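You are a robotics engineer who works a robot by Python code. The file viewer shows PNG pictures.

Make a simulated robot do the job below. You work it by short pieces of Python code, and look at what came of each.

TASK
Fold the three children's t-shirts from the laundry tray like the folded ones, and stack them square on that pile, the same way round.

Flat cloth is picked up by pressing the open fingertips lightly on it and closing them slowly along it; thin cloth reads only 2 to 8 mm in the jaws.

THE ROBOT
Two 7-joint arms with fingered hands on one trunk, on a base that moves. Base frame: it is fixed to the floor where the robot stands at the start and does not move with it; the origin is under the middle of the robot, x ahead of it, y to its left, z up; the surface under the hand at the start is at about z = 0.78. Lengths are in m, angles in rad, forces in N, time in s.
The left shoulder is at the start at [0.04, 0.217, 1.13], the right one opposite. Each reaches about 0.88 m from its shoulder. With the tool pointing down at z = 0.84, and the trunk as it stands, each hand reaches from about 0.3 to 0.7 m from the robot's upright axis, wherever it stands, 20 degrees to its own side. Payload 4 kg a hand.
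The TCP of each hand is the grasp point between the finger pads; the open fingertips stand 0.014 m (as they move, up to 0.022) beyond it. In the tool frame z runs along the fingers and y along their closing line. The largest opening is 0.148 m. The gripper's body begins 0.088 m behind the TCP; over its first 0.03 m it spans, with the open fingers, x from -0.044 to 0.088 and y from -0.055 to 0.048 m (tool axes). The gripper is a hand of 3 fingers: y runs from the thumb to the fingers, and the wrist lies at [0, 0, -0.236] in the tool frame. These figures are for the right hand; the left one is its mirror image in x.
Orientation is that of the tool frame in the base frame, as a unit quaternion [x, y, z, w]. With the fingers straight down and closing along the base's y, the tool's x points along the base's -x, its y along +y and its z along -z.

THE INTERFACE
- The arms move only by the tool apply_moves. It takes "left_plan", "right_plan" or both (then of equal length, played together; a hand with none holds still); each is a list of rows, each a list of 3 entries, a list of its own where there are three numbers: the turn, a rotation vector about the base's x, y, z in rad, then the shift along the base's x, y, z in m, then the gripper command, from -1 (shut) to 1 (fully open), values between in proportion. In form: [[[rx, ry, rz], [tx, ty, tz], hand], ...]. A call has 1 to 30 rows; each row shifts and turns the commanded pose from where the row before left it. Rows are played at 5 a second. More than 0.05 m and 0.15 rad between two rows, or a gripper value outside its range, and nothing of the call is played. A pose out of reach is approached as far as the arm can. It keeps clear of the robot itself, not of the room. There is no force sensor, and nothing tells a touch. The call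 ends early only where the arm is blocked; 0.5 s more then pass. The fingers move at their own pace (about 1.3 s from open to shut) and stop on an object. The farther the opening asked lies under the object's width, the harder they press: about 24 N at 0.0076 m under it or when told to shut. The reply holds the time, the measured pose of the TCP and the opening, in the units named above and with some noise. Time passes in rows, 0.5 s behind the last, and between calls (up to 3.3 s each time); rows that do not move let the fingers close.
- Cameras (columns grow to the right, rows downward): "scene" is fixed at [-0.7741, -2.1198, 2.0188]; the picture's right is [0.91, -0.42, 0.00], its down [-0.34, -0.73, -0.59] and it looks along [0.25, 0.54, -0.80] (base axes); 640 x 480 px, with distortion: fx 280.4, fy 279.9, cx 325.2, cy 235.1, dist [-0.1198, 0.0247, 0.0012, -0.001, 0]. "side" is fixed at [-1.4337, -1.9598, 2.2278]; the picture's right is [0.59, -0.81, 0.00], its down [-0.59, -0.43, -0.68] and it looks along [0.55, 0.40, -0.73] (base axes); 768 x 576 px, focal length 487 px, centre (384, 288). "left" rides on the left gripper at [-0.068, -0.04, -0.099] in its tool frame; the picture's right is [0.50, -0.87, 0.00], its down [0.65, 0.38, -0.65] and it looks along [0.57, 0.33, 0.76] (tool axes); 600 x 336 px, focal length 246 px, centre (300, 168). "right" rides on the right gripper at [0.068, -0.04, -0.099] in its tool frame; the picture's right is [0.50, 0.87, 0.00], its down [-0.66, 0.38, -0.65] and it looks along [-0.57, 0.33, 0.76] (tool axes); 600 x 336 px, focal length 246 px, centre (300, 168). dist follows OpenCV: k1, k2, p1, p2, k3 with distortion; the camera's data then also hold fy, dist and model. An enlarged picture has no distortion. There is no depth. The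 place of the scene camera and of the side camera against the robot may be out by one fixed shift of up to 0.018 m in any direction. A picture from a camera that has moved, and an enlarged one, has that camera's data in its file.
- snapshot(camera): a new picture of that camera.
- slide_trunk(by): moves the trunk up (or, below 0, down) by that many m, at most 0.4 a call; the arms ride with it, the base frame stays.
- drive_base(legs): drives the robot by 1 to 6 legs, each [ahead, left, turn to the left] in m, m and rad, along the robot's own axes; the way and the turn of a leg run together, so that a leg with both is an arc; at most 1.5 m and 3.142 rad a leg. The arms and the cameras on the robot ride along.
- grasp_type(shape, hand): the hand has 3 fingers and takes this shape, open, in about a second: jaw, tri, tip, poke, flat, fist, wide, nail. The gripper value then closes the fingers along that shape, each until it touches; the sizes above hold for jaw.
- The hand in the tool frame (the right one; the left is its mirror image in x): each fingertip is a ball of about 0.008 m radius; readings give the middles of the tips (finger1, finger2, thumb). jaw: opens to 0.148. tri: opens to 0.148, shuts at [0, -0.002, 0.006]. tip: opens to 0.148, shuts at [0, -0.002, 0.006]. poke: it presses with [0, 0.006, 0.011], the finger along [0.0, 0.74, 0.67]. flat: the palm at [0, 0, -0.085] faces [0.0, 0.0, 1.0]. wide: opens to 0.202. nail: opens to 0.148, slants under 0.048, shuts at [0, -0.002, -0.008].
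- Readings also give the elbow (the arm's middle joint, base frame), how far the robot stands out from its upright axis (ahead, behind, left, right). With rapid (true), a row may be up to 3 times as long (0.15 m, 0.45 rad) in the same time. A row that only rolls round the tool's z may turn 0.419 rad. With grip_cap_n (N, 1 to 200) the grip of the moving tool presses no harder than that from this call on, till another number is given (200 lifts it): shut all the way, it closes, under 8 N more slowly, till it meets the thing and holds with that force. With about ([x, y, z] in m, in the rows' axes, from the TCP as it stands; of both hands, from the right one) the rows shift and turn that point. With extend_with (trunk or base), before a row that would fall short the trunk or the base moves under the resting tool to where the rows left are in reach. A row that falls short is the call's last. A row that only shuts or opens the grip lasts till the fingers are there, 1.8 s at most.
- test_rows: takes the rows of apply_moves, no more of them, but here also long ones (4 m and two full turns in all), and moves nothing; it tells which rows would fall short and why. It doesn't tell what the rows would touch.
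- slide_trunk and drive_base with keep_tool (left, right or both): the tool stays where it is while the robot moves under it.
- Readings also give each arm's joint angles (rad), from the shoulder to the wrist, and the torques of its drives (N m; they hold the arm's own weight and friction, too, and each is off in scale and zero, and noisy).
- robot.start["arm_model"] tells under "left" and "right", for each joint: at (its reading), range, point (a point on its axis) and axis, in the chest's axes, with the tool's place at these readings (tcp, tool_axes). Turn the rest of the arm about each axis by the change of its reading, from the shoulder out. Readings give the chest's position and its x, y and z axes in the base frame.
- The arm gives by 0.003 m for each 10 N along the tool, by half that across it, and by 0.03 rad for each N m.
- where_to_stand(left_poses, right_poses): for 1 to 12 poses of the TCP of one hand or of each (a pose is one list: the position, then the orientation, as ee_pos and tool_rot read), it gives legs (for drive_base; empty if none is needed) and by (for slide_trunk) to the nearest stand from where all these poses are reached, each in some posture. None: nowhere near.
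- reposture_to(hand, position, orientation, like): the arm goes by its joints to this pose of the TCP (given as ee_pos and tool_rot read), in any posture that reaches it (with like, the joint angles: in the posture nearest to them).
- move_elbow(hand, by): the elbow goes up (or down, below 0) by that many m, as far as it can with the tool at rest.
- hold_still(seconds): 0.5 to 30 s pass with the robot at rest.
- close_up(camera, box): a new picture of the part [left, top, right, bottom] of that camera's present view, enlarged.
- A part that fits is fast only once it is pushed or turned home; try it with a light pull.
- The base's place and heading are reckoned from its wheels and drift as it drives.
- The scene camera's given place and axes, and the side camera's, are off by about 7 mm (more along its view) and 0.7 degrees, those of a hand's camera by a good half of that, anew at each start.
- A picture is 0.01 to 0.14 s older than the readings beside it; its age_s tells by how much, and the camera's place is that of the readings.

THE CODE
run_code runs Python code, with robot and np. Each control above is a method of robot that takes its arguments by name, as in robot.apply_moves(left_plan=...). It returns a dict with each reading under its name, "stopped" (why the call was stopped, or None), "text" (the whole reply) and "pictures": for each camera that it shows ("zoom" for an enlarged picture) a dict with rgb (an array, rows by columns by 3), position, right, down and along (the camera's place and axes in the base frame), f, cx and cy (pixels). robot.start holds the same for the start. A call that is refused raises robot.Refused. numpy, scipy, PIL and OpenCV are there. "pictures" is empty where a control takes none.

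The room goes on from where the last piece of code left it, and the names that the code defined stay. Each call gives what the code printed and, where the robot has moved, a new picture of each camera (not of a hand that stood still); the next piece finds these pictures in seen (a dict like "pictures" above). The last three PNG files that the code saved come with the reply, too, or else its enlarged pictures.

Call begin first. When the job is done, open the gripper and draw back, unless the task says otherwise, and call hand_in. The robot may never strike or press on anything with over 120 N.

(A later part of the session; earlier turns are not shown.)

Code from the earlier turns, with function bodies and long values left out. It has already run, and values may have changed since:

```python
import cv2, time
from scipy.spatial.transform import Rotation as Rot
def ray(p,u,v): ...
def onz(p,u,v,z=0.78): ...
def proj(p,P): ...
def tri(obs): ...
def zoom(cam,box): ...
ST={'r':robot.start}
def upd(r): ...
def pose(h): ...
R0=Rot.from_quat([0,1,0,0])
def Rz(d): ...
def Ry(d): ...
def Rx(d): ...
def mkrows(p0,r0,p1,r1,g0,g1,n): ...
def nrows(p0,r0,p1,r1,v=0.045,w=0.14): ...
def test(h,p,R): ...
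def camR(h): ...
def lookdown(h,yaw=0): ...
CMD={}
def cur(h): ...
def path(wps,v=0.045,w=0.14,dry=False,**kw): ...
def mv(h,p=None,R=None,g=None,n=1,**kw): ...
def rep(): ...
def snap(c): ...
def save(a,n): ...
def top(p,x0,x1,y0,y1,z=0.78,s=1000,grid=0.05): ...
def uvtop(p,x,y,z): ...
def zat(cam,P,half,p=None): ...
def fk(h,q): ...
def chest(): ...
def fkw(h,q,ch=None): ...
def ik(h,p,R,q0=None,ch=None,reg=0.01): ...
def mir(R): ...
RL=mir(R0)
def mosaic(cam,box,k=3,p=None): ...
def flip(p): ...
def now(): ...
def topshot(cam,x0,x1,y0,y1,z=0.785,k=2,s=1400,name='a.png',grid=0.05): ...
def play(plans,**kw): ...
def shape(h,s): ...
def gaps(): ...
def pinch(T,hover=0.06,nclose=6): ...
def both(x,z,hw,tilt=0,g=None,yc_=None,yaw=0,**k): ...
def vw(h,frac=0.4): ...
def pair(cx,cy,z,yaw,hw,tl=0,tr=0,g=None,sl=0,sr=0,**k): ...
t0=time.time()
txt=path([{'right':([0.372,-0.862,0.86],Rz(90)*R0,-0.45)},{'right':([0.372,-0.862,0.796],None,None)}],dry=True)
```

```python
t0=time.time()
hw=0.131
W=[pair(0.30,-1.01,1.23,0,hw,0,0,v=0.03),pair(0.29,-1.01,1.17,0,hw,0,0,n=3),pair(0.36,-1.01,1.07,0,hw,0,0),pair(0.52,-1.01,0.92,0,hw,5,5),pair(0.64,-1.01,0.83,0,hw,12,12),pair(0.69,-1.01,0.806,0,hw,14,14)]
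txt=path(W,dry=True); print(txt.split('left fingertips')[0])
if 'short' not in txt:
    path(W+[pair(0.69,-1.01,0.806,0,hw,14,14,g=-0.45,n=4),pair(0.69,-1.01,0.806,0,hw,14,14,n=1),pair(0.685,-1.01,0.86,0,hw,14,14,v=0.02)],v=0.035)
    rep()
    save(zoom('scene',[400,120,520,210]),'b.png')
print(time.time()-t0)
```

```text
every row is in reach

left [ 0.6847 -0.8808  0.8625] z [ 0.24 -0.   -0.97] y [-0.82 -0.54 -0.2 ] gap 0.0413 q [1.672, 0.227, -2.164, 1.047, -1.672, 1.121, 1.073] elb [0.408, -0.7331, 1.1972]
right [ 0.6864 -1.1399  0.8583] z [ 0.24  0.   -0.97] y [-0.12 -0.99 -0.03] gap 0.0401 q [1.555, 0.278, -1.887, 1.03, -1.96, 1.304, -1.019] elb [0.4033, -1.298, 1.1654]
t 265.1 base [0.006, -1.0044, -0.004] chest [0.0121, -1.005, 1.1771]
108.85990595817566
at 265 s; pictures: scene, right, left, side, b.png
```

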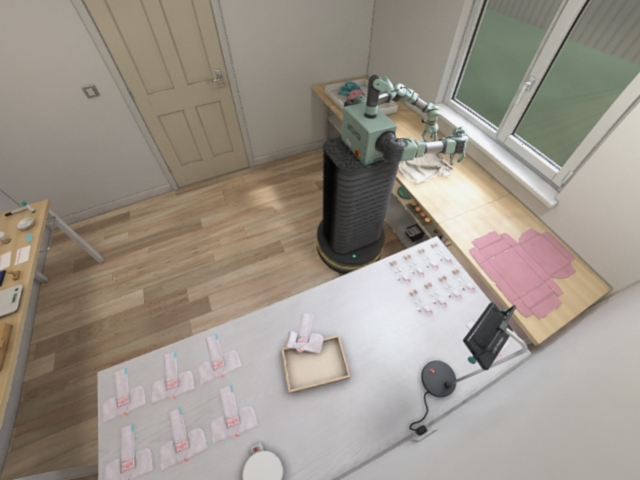

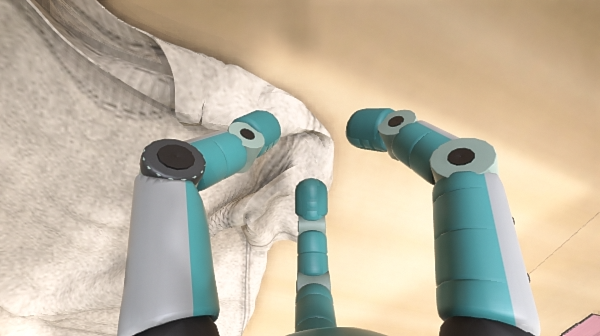

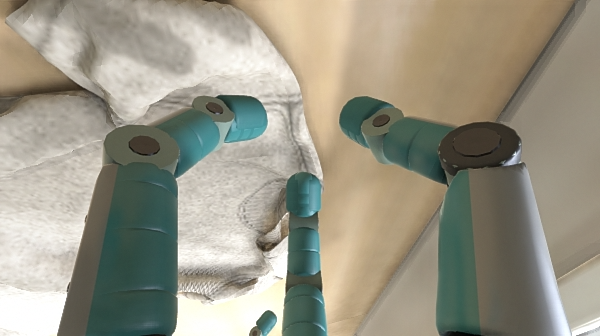

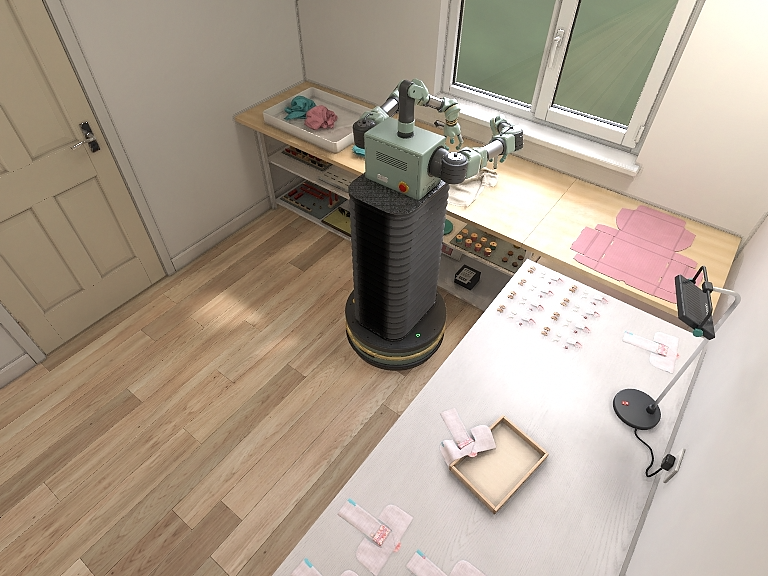

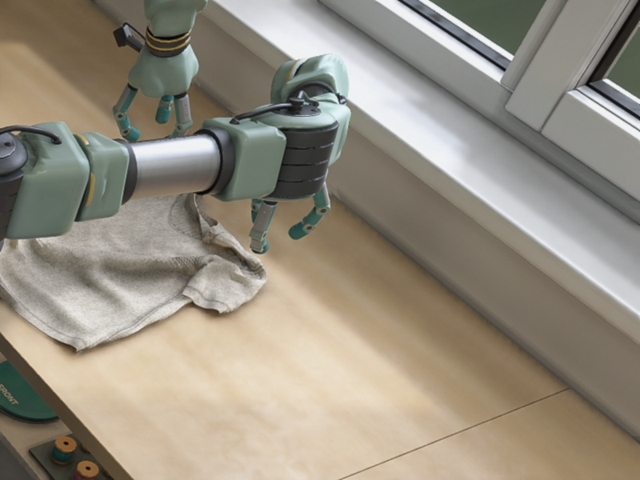

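```python
t0=time.time()
def yawof(h):
    R=cur(h)[1]; y=R.apply([0,1,0]); a=np.degrees(np.arctan2(y[1],y[0]))-90
    if h=='right': return (a+75)%360-75
    a-=180; return -((-a+75)%360-75)
def goyaw(T,**k):
    """T: hand->(pos,yaw,tiltRot,g): turn the long way if need be"""
    W=[];N=3
    for i in range(1,N+1):
        wp={}
        for h,(p,yaw,Rt,g) in T.items():
            p0,r0=cur(h); y0=yawof(h); B=R0 if h=='right' else RL
            t0_=r0*(Rz(y0)*B).inv(); s=i/N
            t=Rot.from_rotvec(t0_.as_rotvec()*(1-s)+(Rt.as_rotvec() if Rt is not None else 0)*s)
            wp[h]=(p0+(np.array(p)-p0)*s,t*Rz(y0+(yaw-y0)*s)*B,g)
        W.append(wp)
    return path(W,**k)
TV={'right':vw('right')*R0.inv(),'left':vw('left')*RL.inv()}
def look(h='right',x=0.42,y=-1.08,z=1.11,box=(0.24,0.80,-1.32,-0.70),s=1400,k=2,name='a.png',zt=0.785):
    o='left' if h=='right' else 'right'; by=ST['r']['robot x, y, heading'][1]
    p,_=cur(h)
    W={hh:(cur(hh)[0]+[-0.02,0,max(0,0.95-cur(hh)[0][2])],None,None) for hh in (h,o) if cur(hh)[0][2]<0.94}
    if W: path([W])
    goyaw({h:([x,y,z],0,TV[h],1),o:([0.42,by+(0.40 if o=='left' else -0.40),1.08],0,None,1)})
    shape(h,'wide'); m=topshot(h,*box,z=zt,s=s,k=k,name=name); return m
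m1=look(); rep(); print(time.time()-t0)
```

```text
left [ 0.4201 -0.6074  1.0788] z [ 0.   -0.01 -1.  ] y [-0.01 -1.    0.01] gap 0.1476 q [2.382, 1.166, -2.155, 1.88, -1.908, 2.014, 1.536] elb [0.1755, -0.4645, 1.2884]
right [ 0.4204 -1.0798  1.1099] z [-0.25 -0.15 -0.96] y [-0.02  0.99 -0.15] gap 0.2005 q [1.962, 0.311, -1.613, 1.623, -1.84, 2.313, 2.061] elb [0.3721, -1.3094, 1.3114]
t 273.0 base [0.006, -1.0044, -0.004] chest [0.0106, -1.0045, 1.176]
15.988362550735474
at 273 s; pictures: scene, right, left, side, a.png
```

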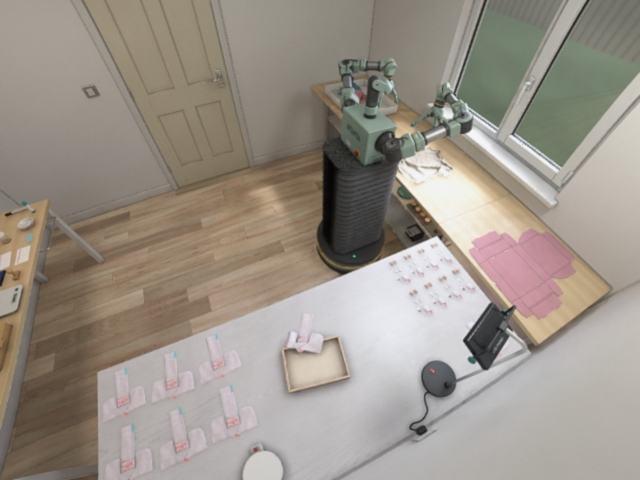

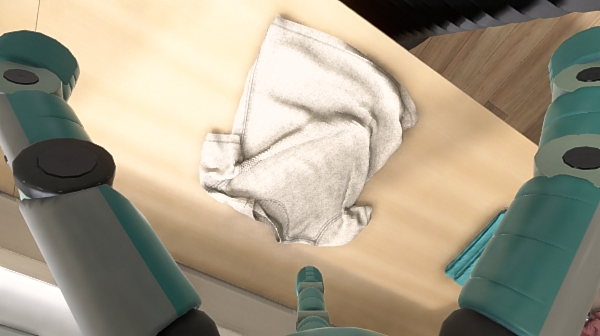

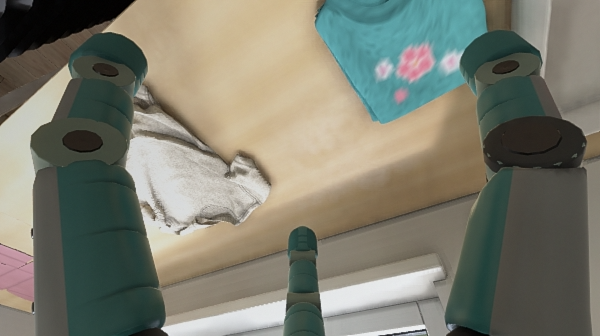

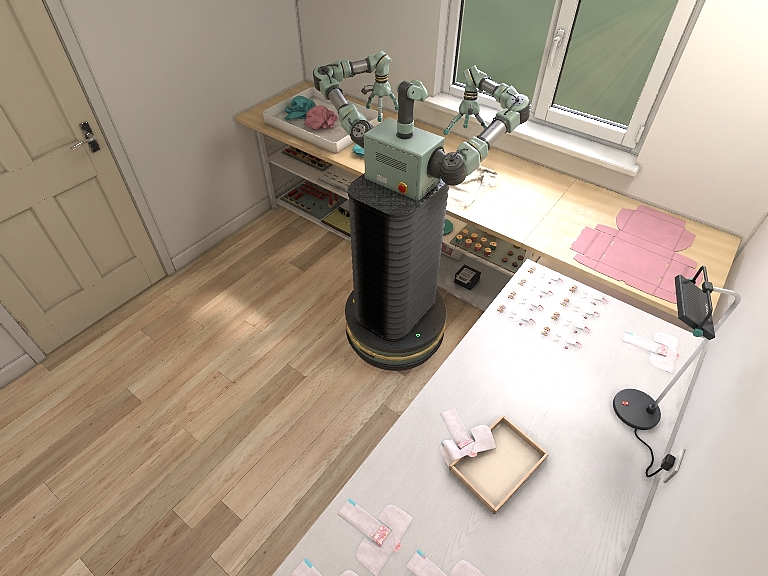

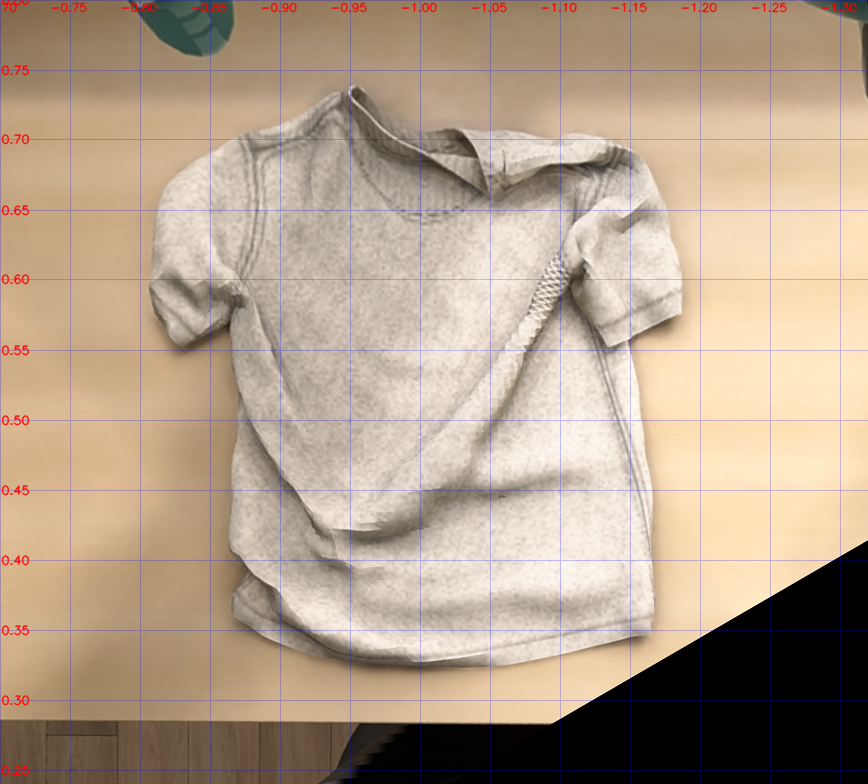

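```python
t0=time.time()
def HR(h,yaw=0,tilt=0): return Ry(-tilt)*Rz(yaw)*(R0 if h=='right' else RL)
def release(hands,g=-0.45,up=0.05,n=4,d=None):
    d=d or {}
    path([{**{h:(None,None,g) for h in hands},'n':n},{**{h:(None,None,g) for h in hands},'n':1},{**{h:(cur(h)[0]+[0,0,up]+np.array(d.get(h,[0,0,0])),None,g) for h in hands},'v':0.02}])
shape('right','jaw')
pinch({'left':([0.578,-0.828,0.7965],HR('left',20),-0.4),'right':([0.585,-1.170,0.796],HR('right',-20),-0.45)})
path([{'left':([0.59,-0.81,0.83],HR('left',5),None),'right':([0.60,-1.19,0.83],HR('right',0),None),'v':0.02},
      {'left':([0.62,-0.787,0.83],HR('left',-10),None),'right':([0.62,-1.223,0.83],HR('right',20),None),'v':0.015},
      {'left':([0.62,-0.790,0.802],None,None),'right':([0.62,-1.220,0.802],None,None),'v':0.015}])
print(gaps())
release(['left','right'])
save(zoom('scene',[400,120,520,210]),'b.png'); print(time.time()-t0)
```

```text
pinch {'left': ([0.5782, -0.8314, 0.7969], 0.0141), 'right': ([0.5858, -1.1701, 0.7957], 0.0138)}
(0.0109, 0.0134)
137.85240125656128
at 288 s; pictures: scene, right, left, side, b.png
```

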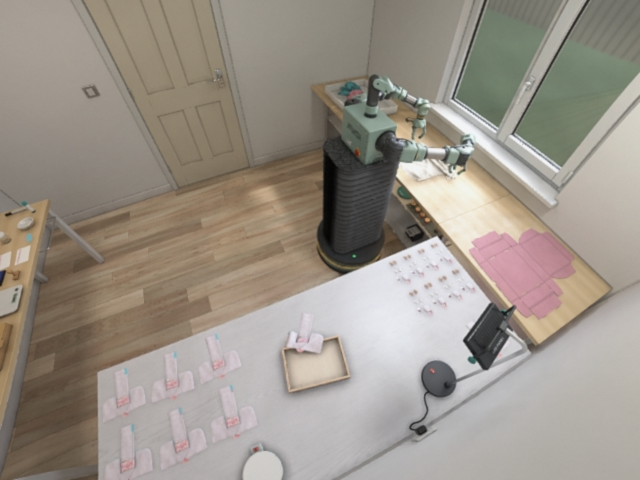

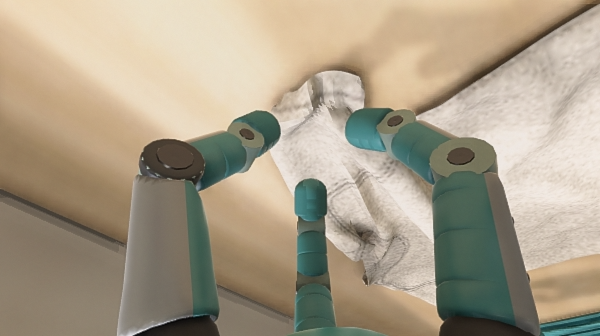

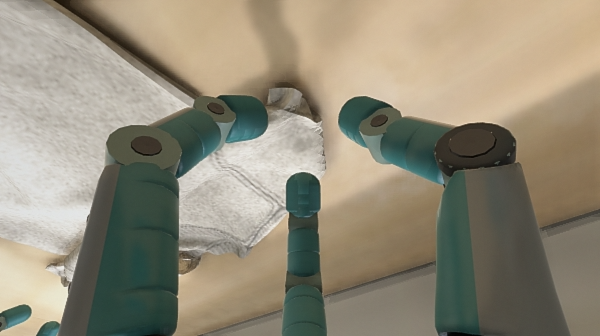

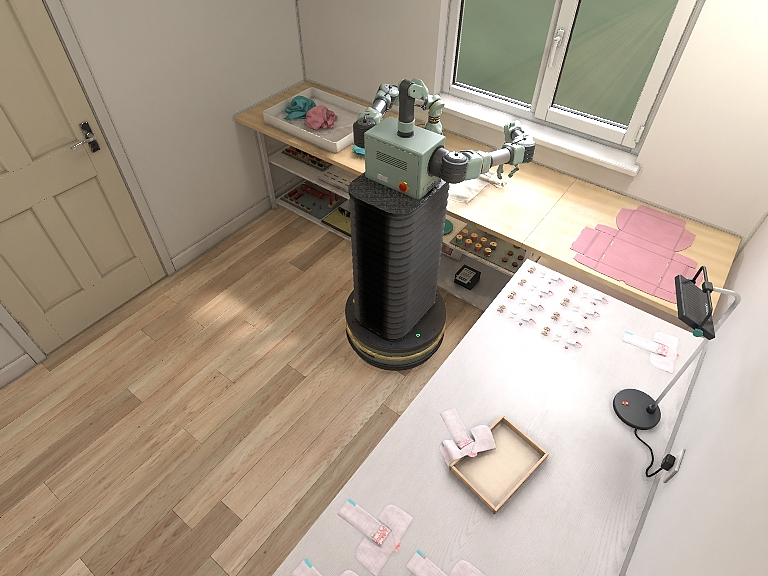

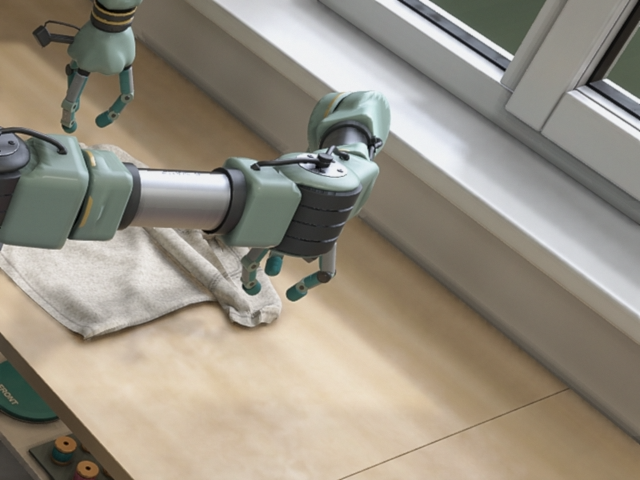

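```python
m1=look()
```

```text
at 293 s; pictures: scene, right, left, side, a.png
```

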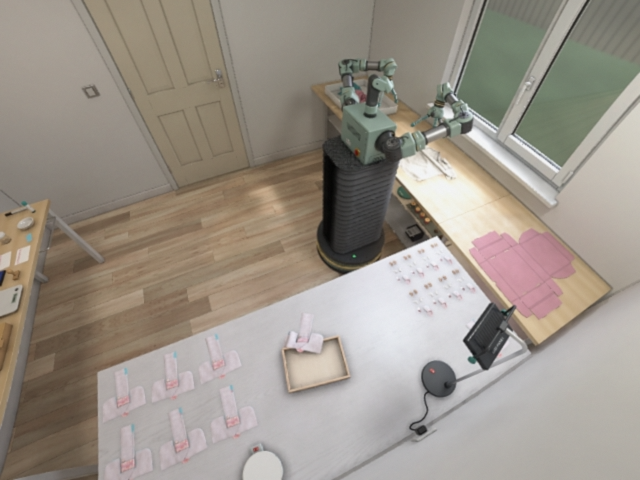

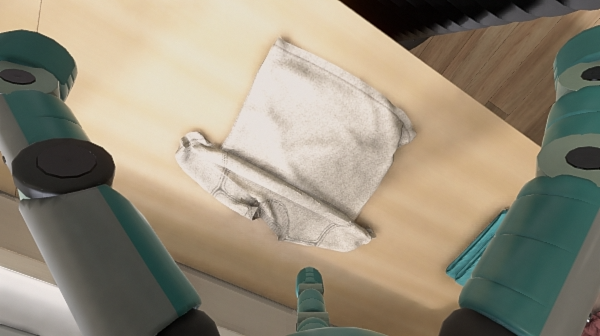

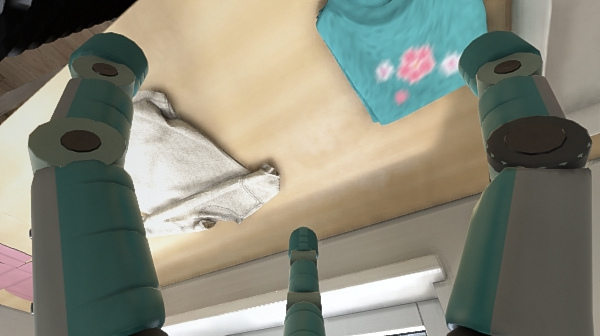

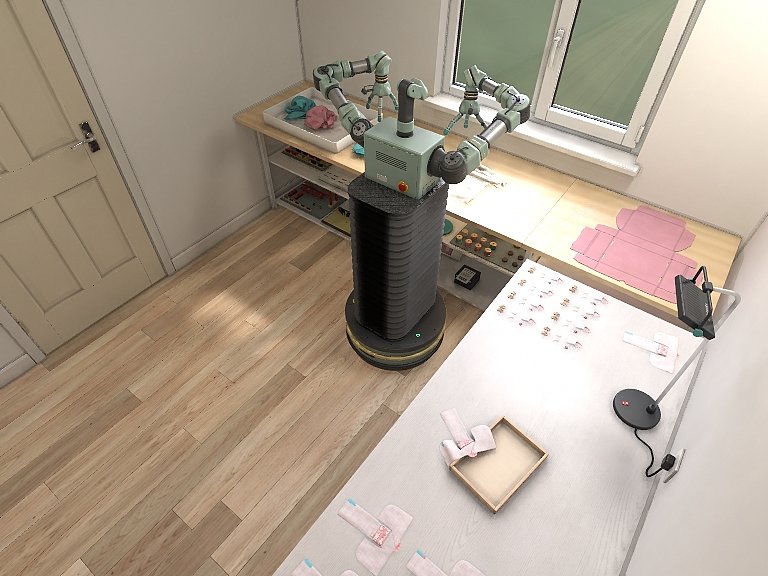

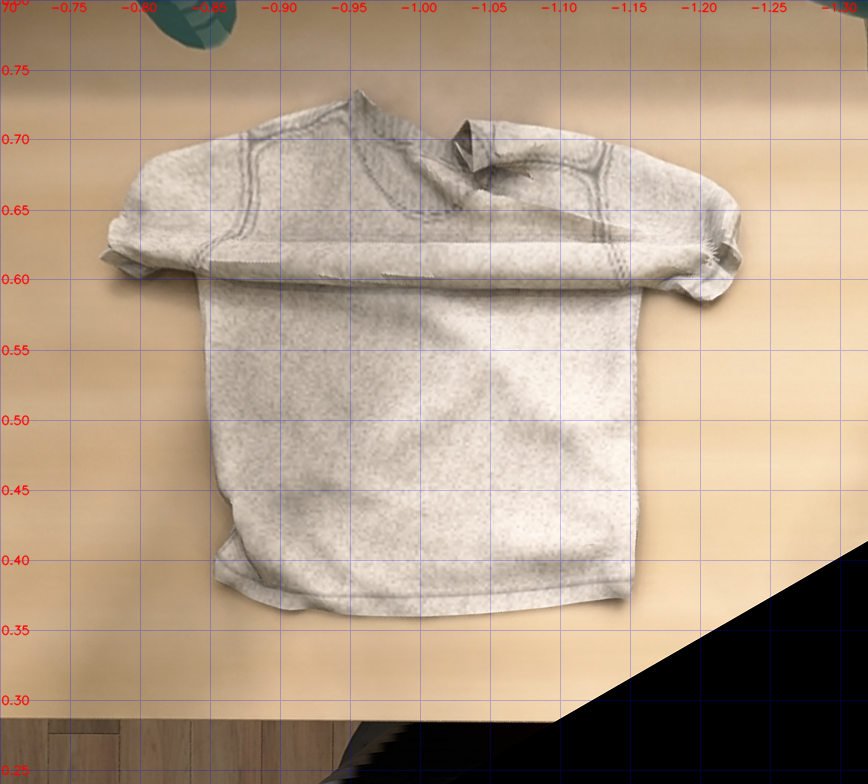

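```python
t0=time.time()
shape('right','jaw')
pinch({'left':([0.396,-0.872,0.7955],HR('left',0),-0.5),'right':([0.385,-1.137,0.7955],HR('right',0),-0.5)})
path([{'left':([0.385,-0.868,0.808],None,None),'right':([0.375,-1.140,0.808],None,None),'v':0.01},
      {'left':([0.318,-0.862,0.805],None,None),'right':([0.318,-1.143,0.805],None,None),'v':0.012},
      {'left':([0.316,-0.863,0.799],None,None),'right':([0.316,-1.142,0.799],None,None)}])
print(gaps())
release(['left','right'],g=-0.55)
ims=[snap('left')['rgb'],snap('right')['rgb']]
save(zoom('scene',[390,120,510,210]),'b.png'); print(time.time()-t0)
```

```text
pinch {'left': ([0.3966, -0.8766, 0.7955], 0.0138), 'right': ([0.3861, -1.1366, 0.7949], 0.0142)}
(0.0092, 0.0128)
73.36367201805115
at 306 s; pictures: scene, right, left, side, b.png
```

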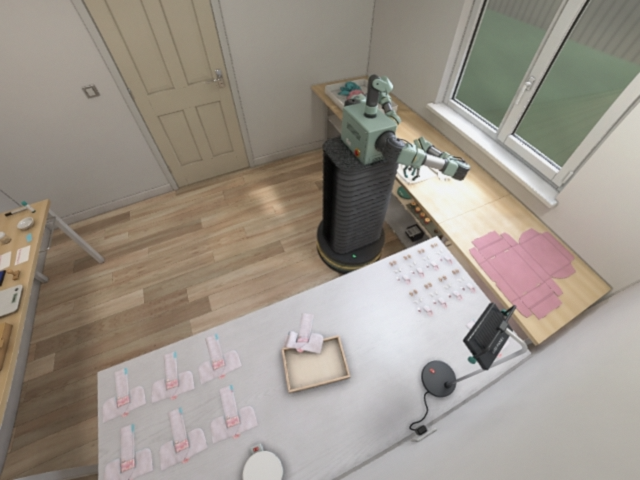

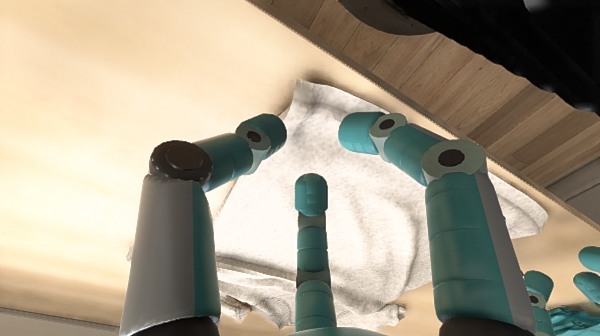

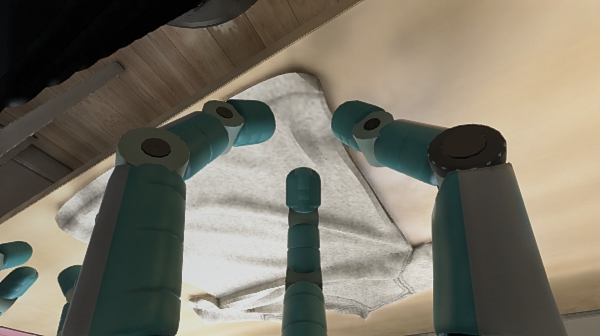

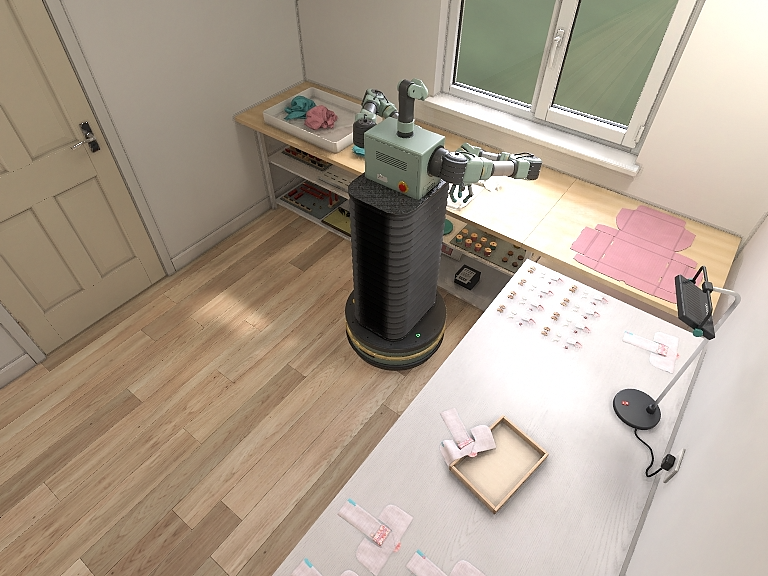

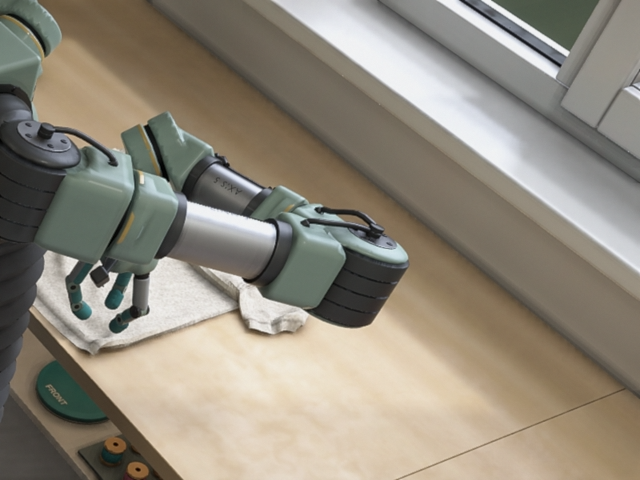

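```python
path([{'left':([0.36,-0.84,0.97],None,None),'right':([0.36,-1.16,0.97],None,None)}])
m1=look()
```

```text
at 311 s; pictures: scene, right, left, side, a.png
```

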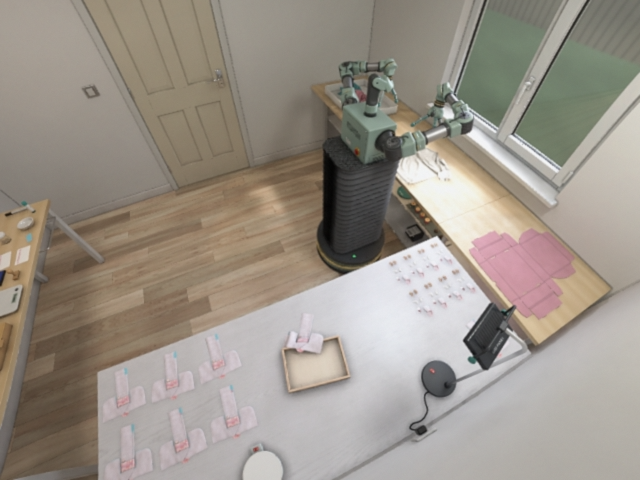

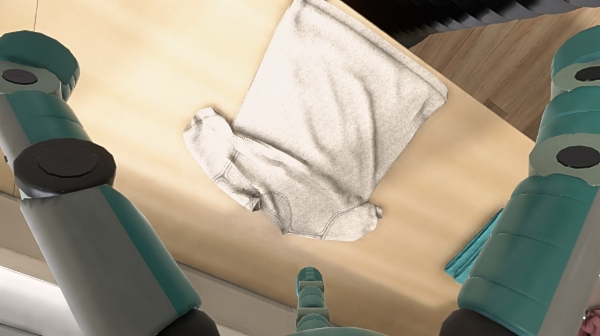

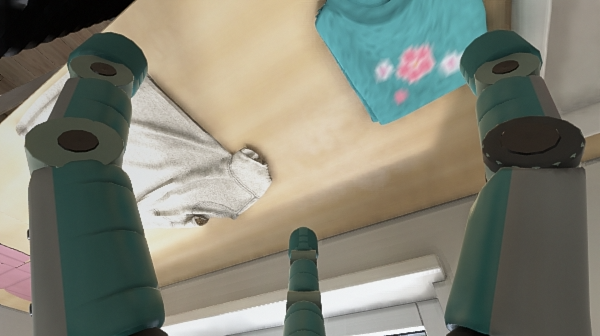

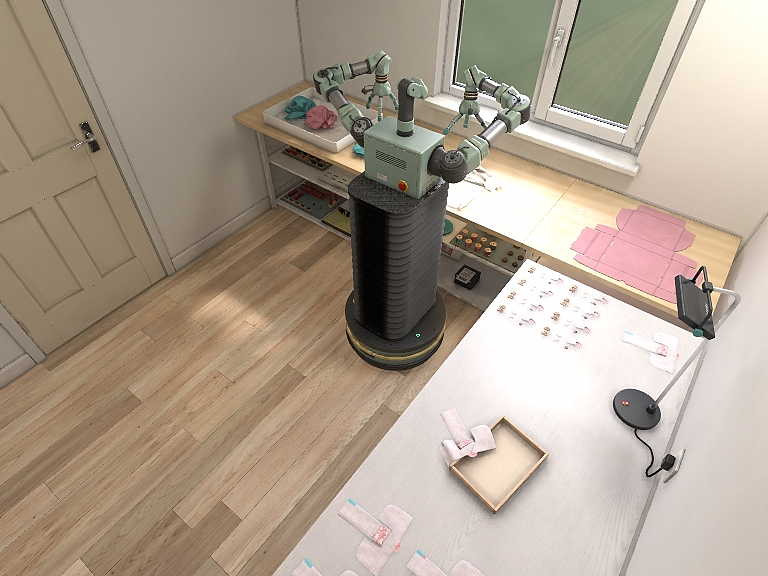

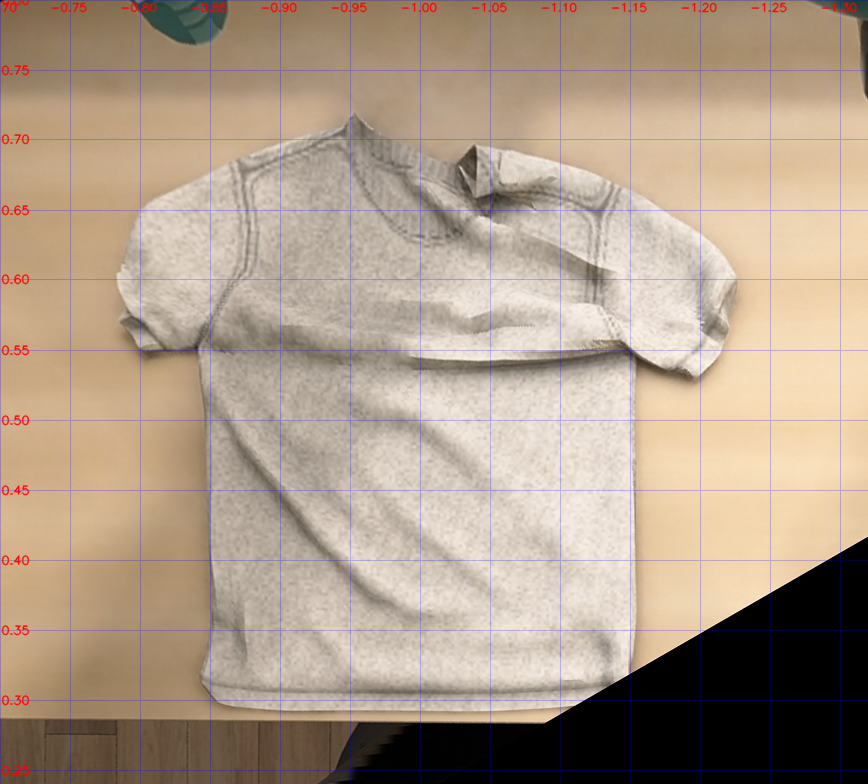

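```python
t0=time.time()
shape('right','jaw')
pinch({'right':([0.655,-1.078,0.7965],HR('right',30,4),-0.55)})
path([{'right':([0.665,-1.080,0.812],HR('right',30,6),None),'v':0.01},{'right':([0.703,-1.088,0.808],HR('right',30,12),None),'v':0.01},{'right':([0.703,-1.088,0.801],None,None)}])
print(gaps())
release(['right'],g=-0.5)
mv('left',[0.53,-0.72,0.92],HR('left',-20),1)
save(flip(zat('left',[0.60,-0.81,0.79],0.06)),'b.png')
m1=look(box=(0.45,0.80,-1.28,-0.73),s=1600); print(time.time()-t0)
```

```text
pinch {'right': ([0.6575, -1.0771, 0.7956], 0.0119)}
(0.1481, 0.0101)
299.11291098594666
at 332 s; pictures: scene, side, b.png, a.png
```

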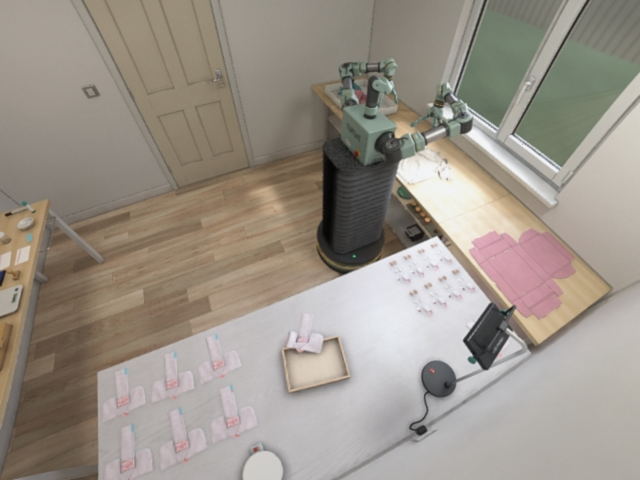

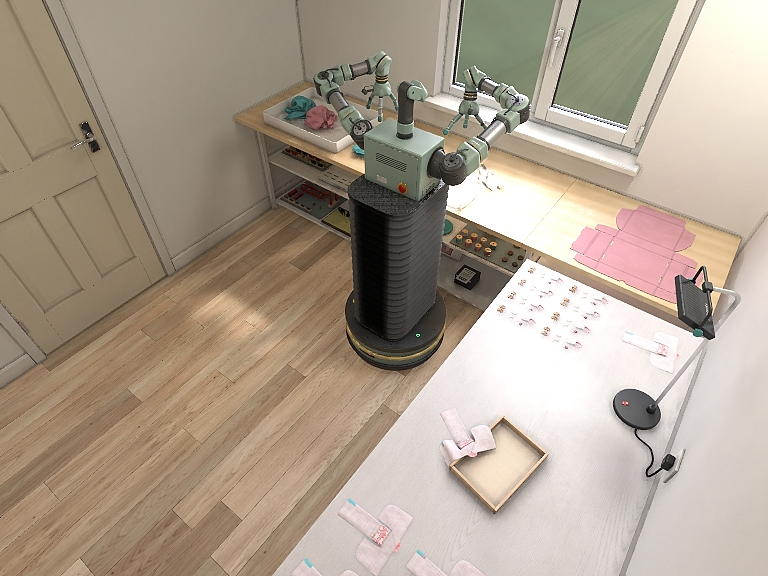

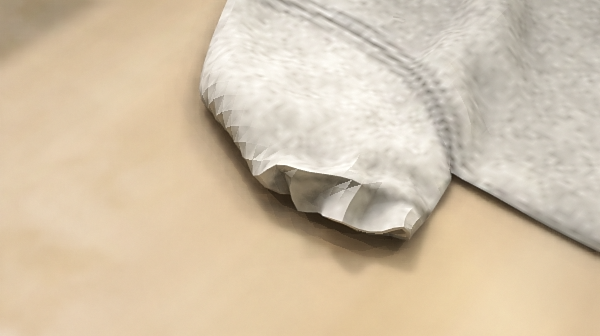

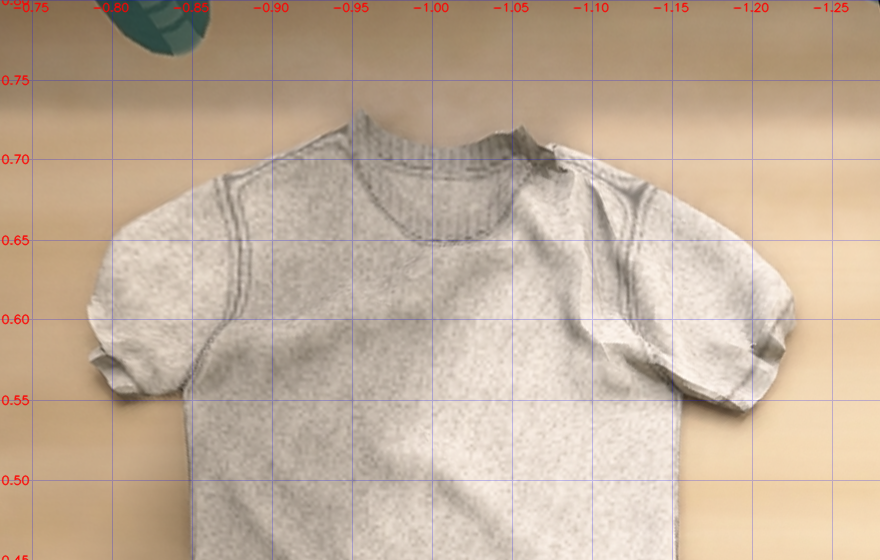

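```python
print(now())
mv('right',[0.62,-1.10,0.89],HR('right',30),1)
save(flip(zat('right',[0.68,-1.005,0.79],0.05)),'a.png')
```

```text
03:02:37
at 334 s; pictures: scene, right, side, a.png
```

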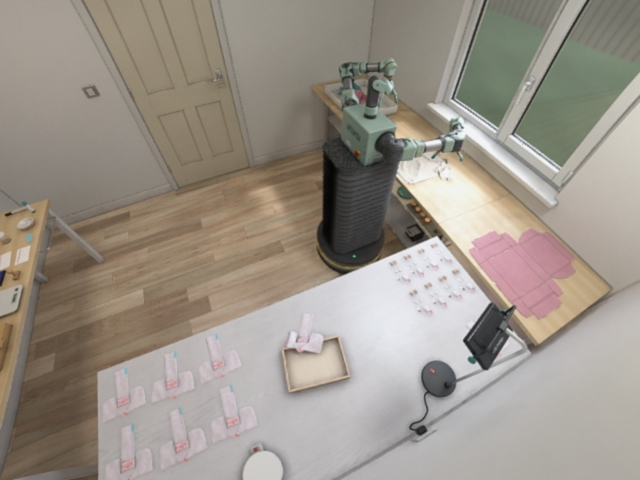

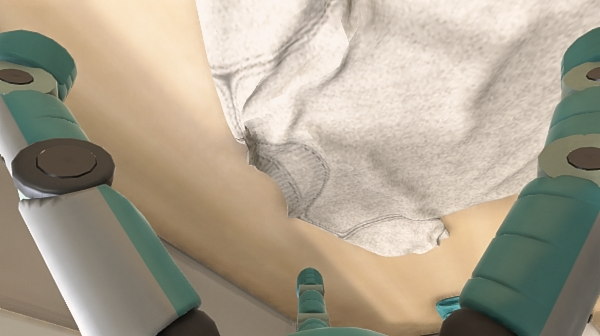

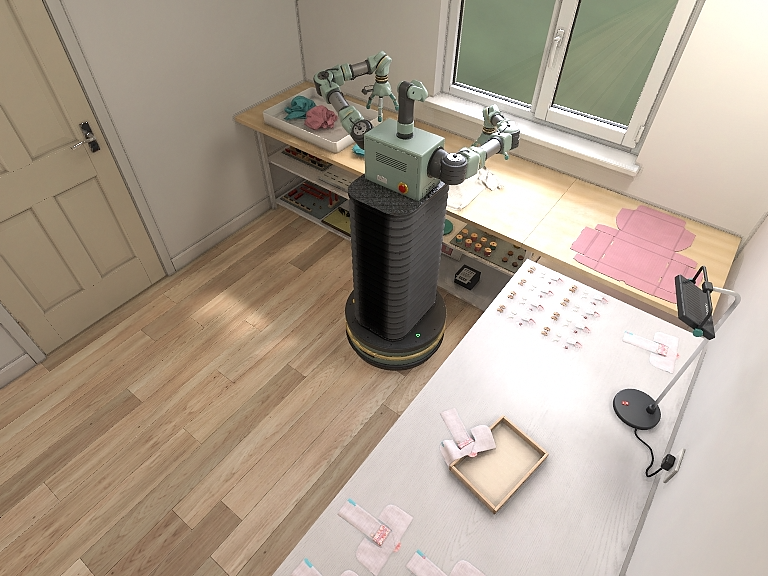

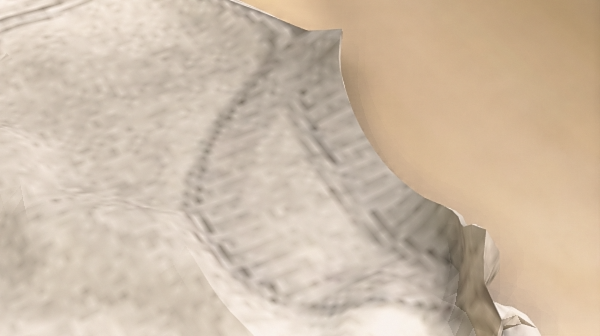

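```python
def foldplan(side,yc_,sl,hem,E=0.086,tilt_s=25,tilt_h=35,yaw_s=0,yaw_h=-179,extra_s=0.0,extra_h=0.0,dx_s=0,N=8,ang=0):
    """side -1: right side. sl, hem: grasp xy. returns T, W"""
    hs='right' if side<0 else 'left'; hh='left' if side<0 else 'right'
    ys=yaw_s if side<0 else -yaw_s; yh=yaw_h if side<0 else -yaw_h
    T={hs:([sl[0],sl[1],0.7955],HR(hs,ys),-0.5),hh:([hem[0],hem[1],0.7955],HR(hh,yh),-0.5)}
    W=[]
    for i in range(1,N+1):
        a=np.pi*i/N; wp={'n':2}
        for h,g,tl,yw,ex,dx,zend in((hs,sl,tilt_s,ys,extra_s,dx_s,0.808),(hh,hem,tilt_h,yh,extra_h,0,0.805)):
            ycc=yc_+np.tan(np.radians(ang))*(g[0]-0.5)
            s0=(g[1]-ycc)*side; s1=2*E-s0+0.008-ex; c=(s0+s1)/2; r=(s0-s1)/2
            s=c+r*np.cos(a); z=0.7955+(zend-0.7955)*i/N+0.82*r*np.sin(a)
            wp[h]=([g[0]+dx*i/N,ycc+side*s,z],Rx(side*tl*i/N)*HR(h,yw),None)
        W.append(wp)
    return T,W
def drytest(T,W):
    return path([{h:(np.array(p),R,g) for h,(p,R,g) in T.items()}]+[{k:v for k,v in w.items() if k!='n'} for w in W],dry=True,v=0.2,w=0.6).split('left fingertips')[0]
shape('right','jaw')
goyaw({'left':([0.36,-1.0,0.93],-179,None,-0.5),'right':([0.58,-1.22,0.90],0,None,-0.5)})
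T,W=foldplan(-1,-1.002,(0.606,-1.207),(0.318,-1.138))
print(drytest(T,W)); rep()
for w in W: print(np.round(w['left'][0],3),np.round(w['right'][0],3))
```

```text
right hand would fall short: row 8, 9 (row 8: joint 2 at its end (1 is at the shoulder); short by 0.019 m and 0.035 rad; no clear posture reaches the last pose from here; it does with the base 0.071 m ahead and 0.071 to the left; it does with the tool turned by [0.367, -0.332, 0.157] rad about the base axes; with extend_with the robot looks for a place from which the rows are in reach)

left [ 0.3601 -1.0041  0.9282] z [-0.    0.01 -1.  ] y [-0.01  1.    0.01] gap 0.036 q [1.808, 0.208, -1.88, 2.117, -1.923, 1.47, -0.115] elb [0.4035, -0.7462, 1.2547]
right [ 0.5804 -1.22    0.8987] z [-0. -0. -1.] y [-0.  1. -0.] gap 0.0371 q [1.553, 0.579, -1.679, 1.405, -2.11, 1.751, 1.85] elb [0.3649, -1.3981, 1.1723]
t 341.1 base [0.006, -1.0044, -0.004] chest [0.0115, -1.0066, 1.1792]
[ 0.318 -1.134  0.811] [ 0.606 -1.198  0.833]
[ 0.318 -1.125  0.825] [ 0.606 -1.173  0.865]
[ 0.318 -1.11   0.834] [ 0.606 -1.136  0.887]
[ 0.318 -1.092  0.838] [ 0.606 -1.092  0.896]
[ 0.318 -1.074  0.836] [ 0.606 -1.048  0.89 ]
[ 0.318 -1.059  0.829] [ 0.606 -1.011  0.872]
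[ 0.318 -1.05   0.818] [ 0.606 -0.986  0.843]
[ 0.318 -1.046  0.805] [ 0.606 -0.977  0.808]
at 341 s; pictures: scene, right, left, side
```

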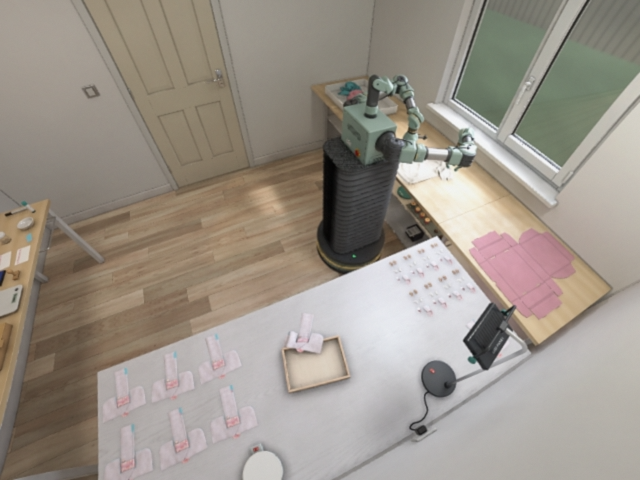

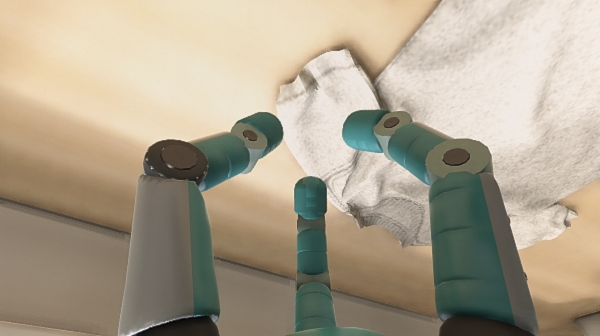

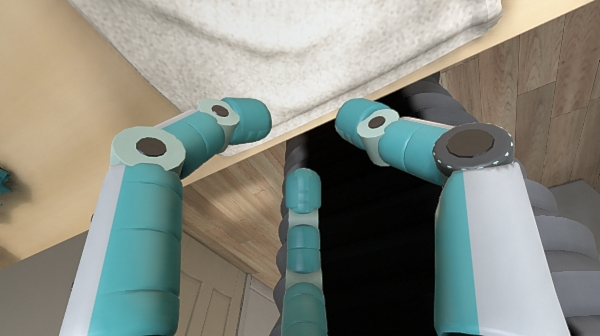

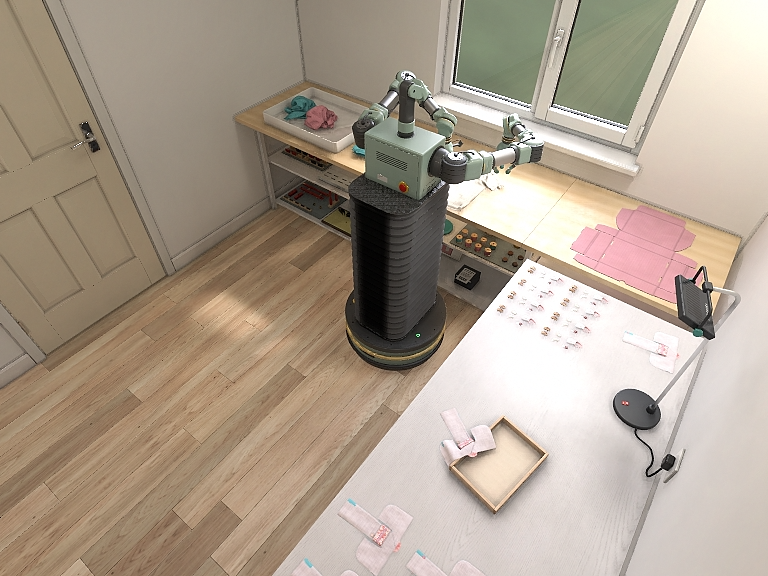

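```python
t0=time.time()
def foldplan(side,yc_,sl,hem,E=0.086,tilt_s=22,tilt_h=35,yaw_s=0,yaw_h=-179,extra_s=0.0,extra_h=0.0,dx_s=0,N=8,ang=0,ft=17,zs=0.810,zh=0.805):
    hs='right' if side<0 else 'left'; hh='left' if side<0 else 'right'
    ys=yaw_s if side<0 else -yaw_s; yh=yaw_h if side<0 else -yaw_h
    T={hs:([sl[0],sl[1],0.7955],HR(hs,ys),-0.5),hh:([hem[0],hem[1],0.7955],HR(hh,yh),-0.5)}
    W=[]
    for i in range(1,N+1):
        a=np.pi*i/N; wp={'n':2}
        for h,g,tl,yw,ex,dx,zend,f in((hs,sl,tilt_s,ys,extra_s,dx_s,zs,ft),(hh,hem,tilt_h,yh,extra_h,0,zh,0)):
            ycc=yc_+np.tan(np.radians(ang))*(g[0]-0.5)
            s0=(g[1]-ycc)*side; s1=2*E-s0+0.008-ex; c=(s0+s1)/2; r=(s0-s1)/2
            s=c+r*np.cos(a); z=0.7955+(zend-0.7955)*i/N+0.82*r*np.sin(a)
            wp[h]=([g[0]+dx*i/N,ycc+side*s,z],Rx(side*tl*i/N)*HR(h,yw,f*i/N),None)
        W.append(wp)
    return T,W
T,W=foldplan(-1,-1.002,(0.606,-1.207),(0.318,-1.138))
txt=drytest(T,W); print(txt)
if 'short' not in txt:
    pinch(T); path(W); print(gaps())
    save(zoom('scene',[390,120,510,210]),'b.png')
print(time.time()-t0)
```

```text
every row is in reach

pinch {'right': ([0.6069, -1.2072, 0.7944], 0.0164), 'left': ([0.3173, -1.1364, 0.7968], 0.013)}
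(0.0111, 0.0138)
180.51807475090027
at 351 s; pictures: scene, right, left, side, b.png
```

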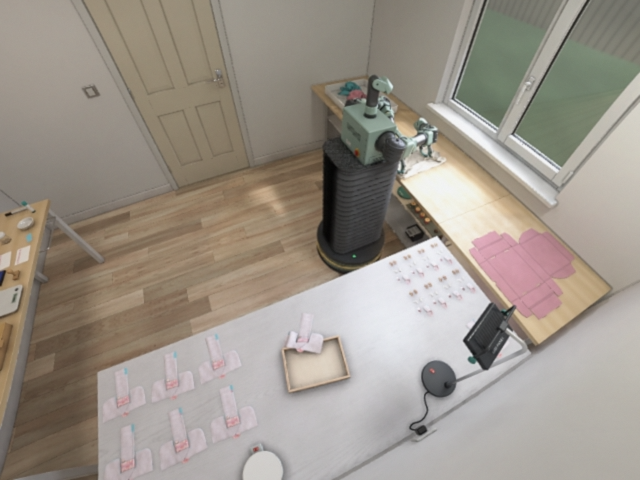

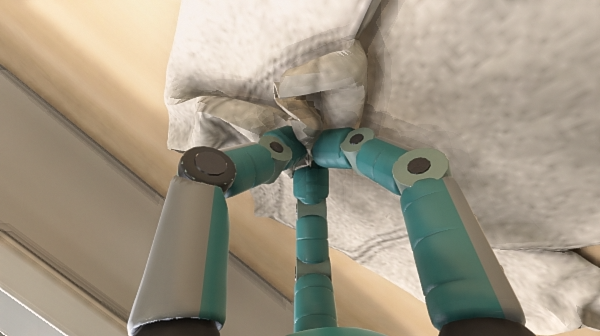

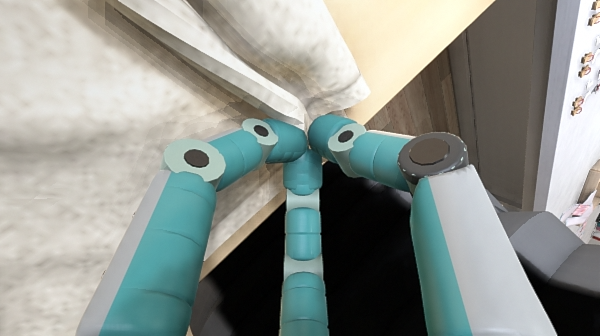

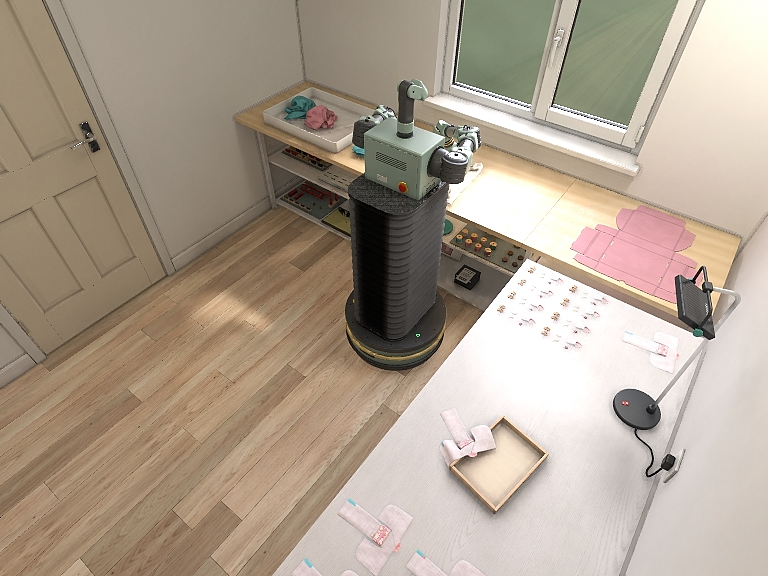

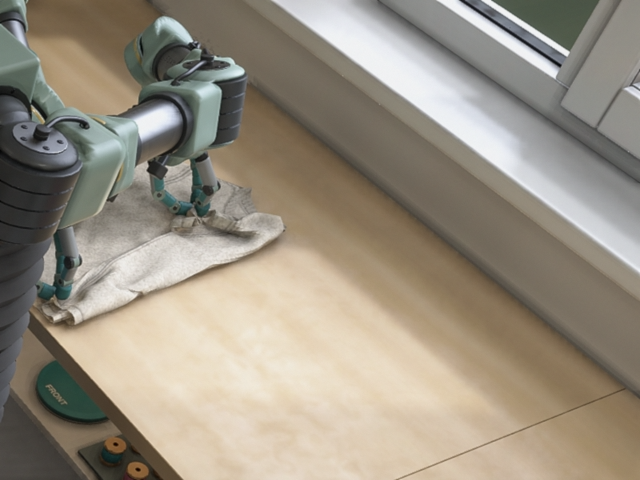

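```python
t0=time.time()
release(['left','right'],g=-0.55,up=0.045,d={'left':[0,0.025,0],'right':[0,0.015,0]})
im=np.vstack([snap('left')['rgb'],snap('right')['rgb']]); save(im,'b.png')
path([{'left':([0.36,-0.9,0.95],HR('left',-179),None),'right':([0.56,-1.05,0.95],HR('right',0),None)}])
m1=look(x=0.40); print(time.time()-t0)
```

```text
67.2286684513092
at 362 s; pictures: scene, right, left, side, b.png, a.png
```

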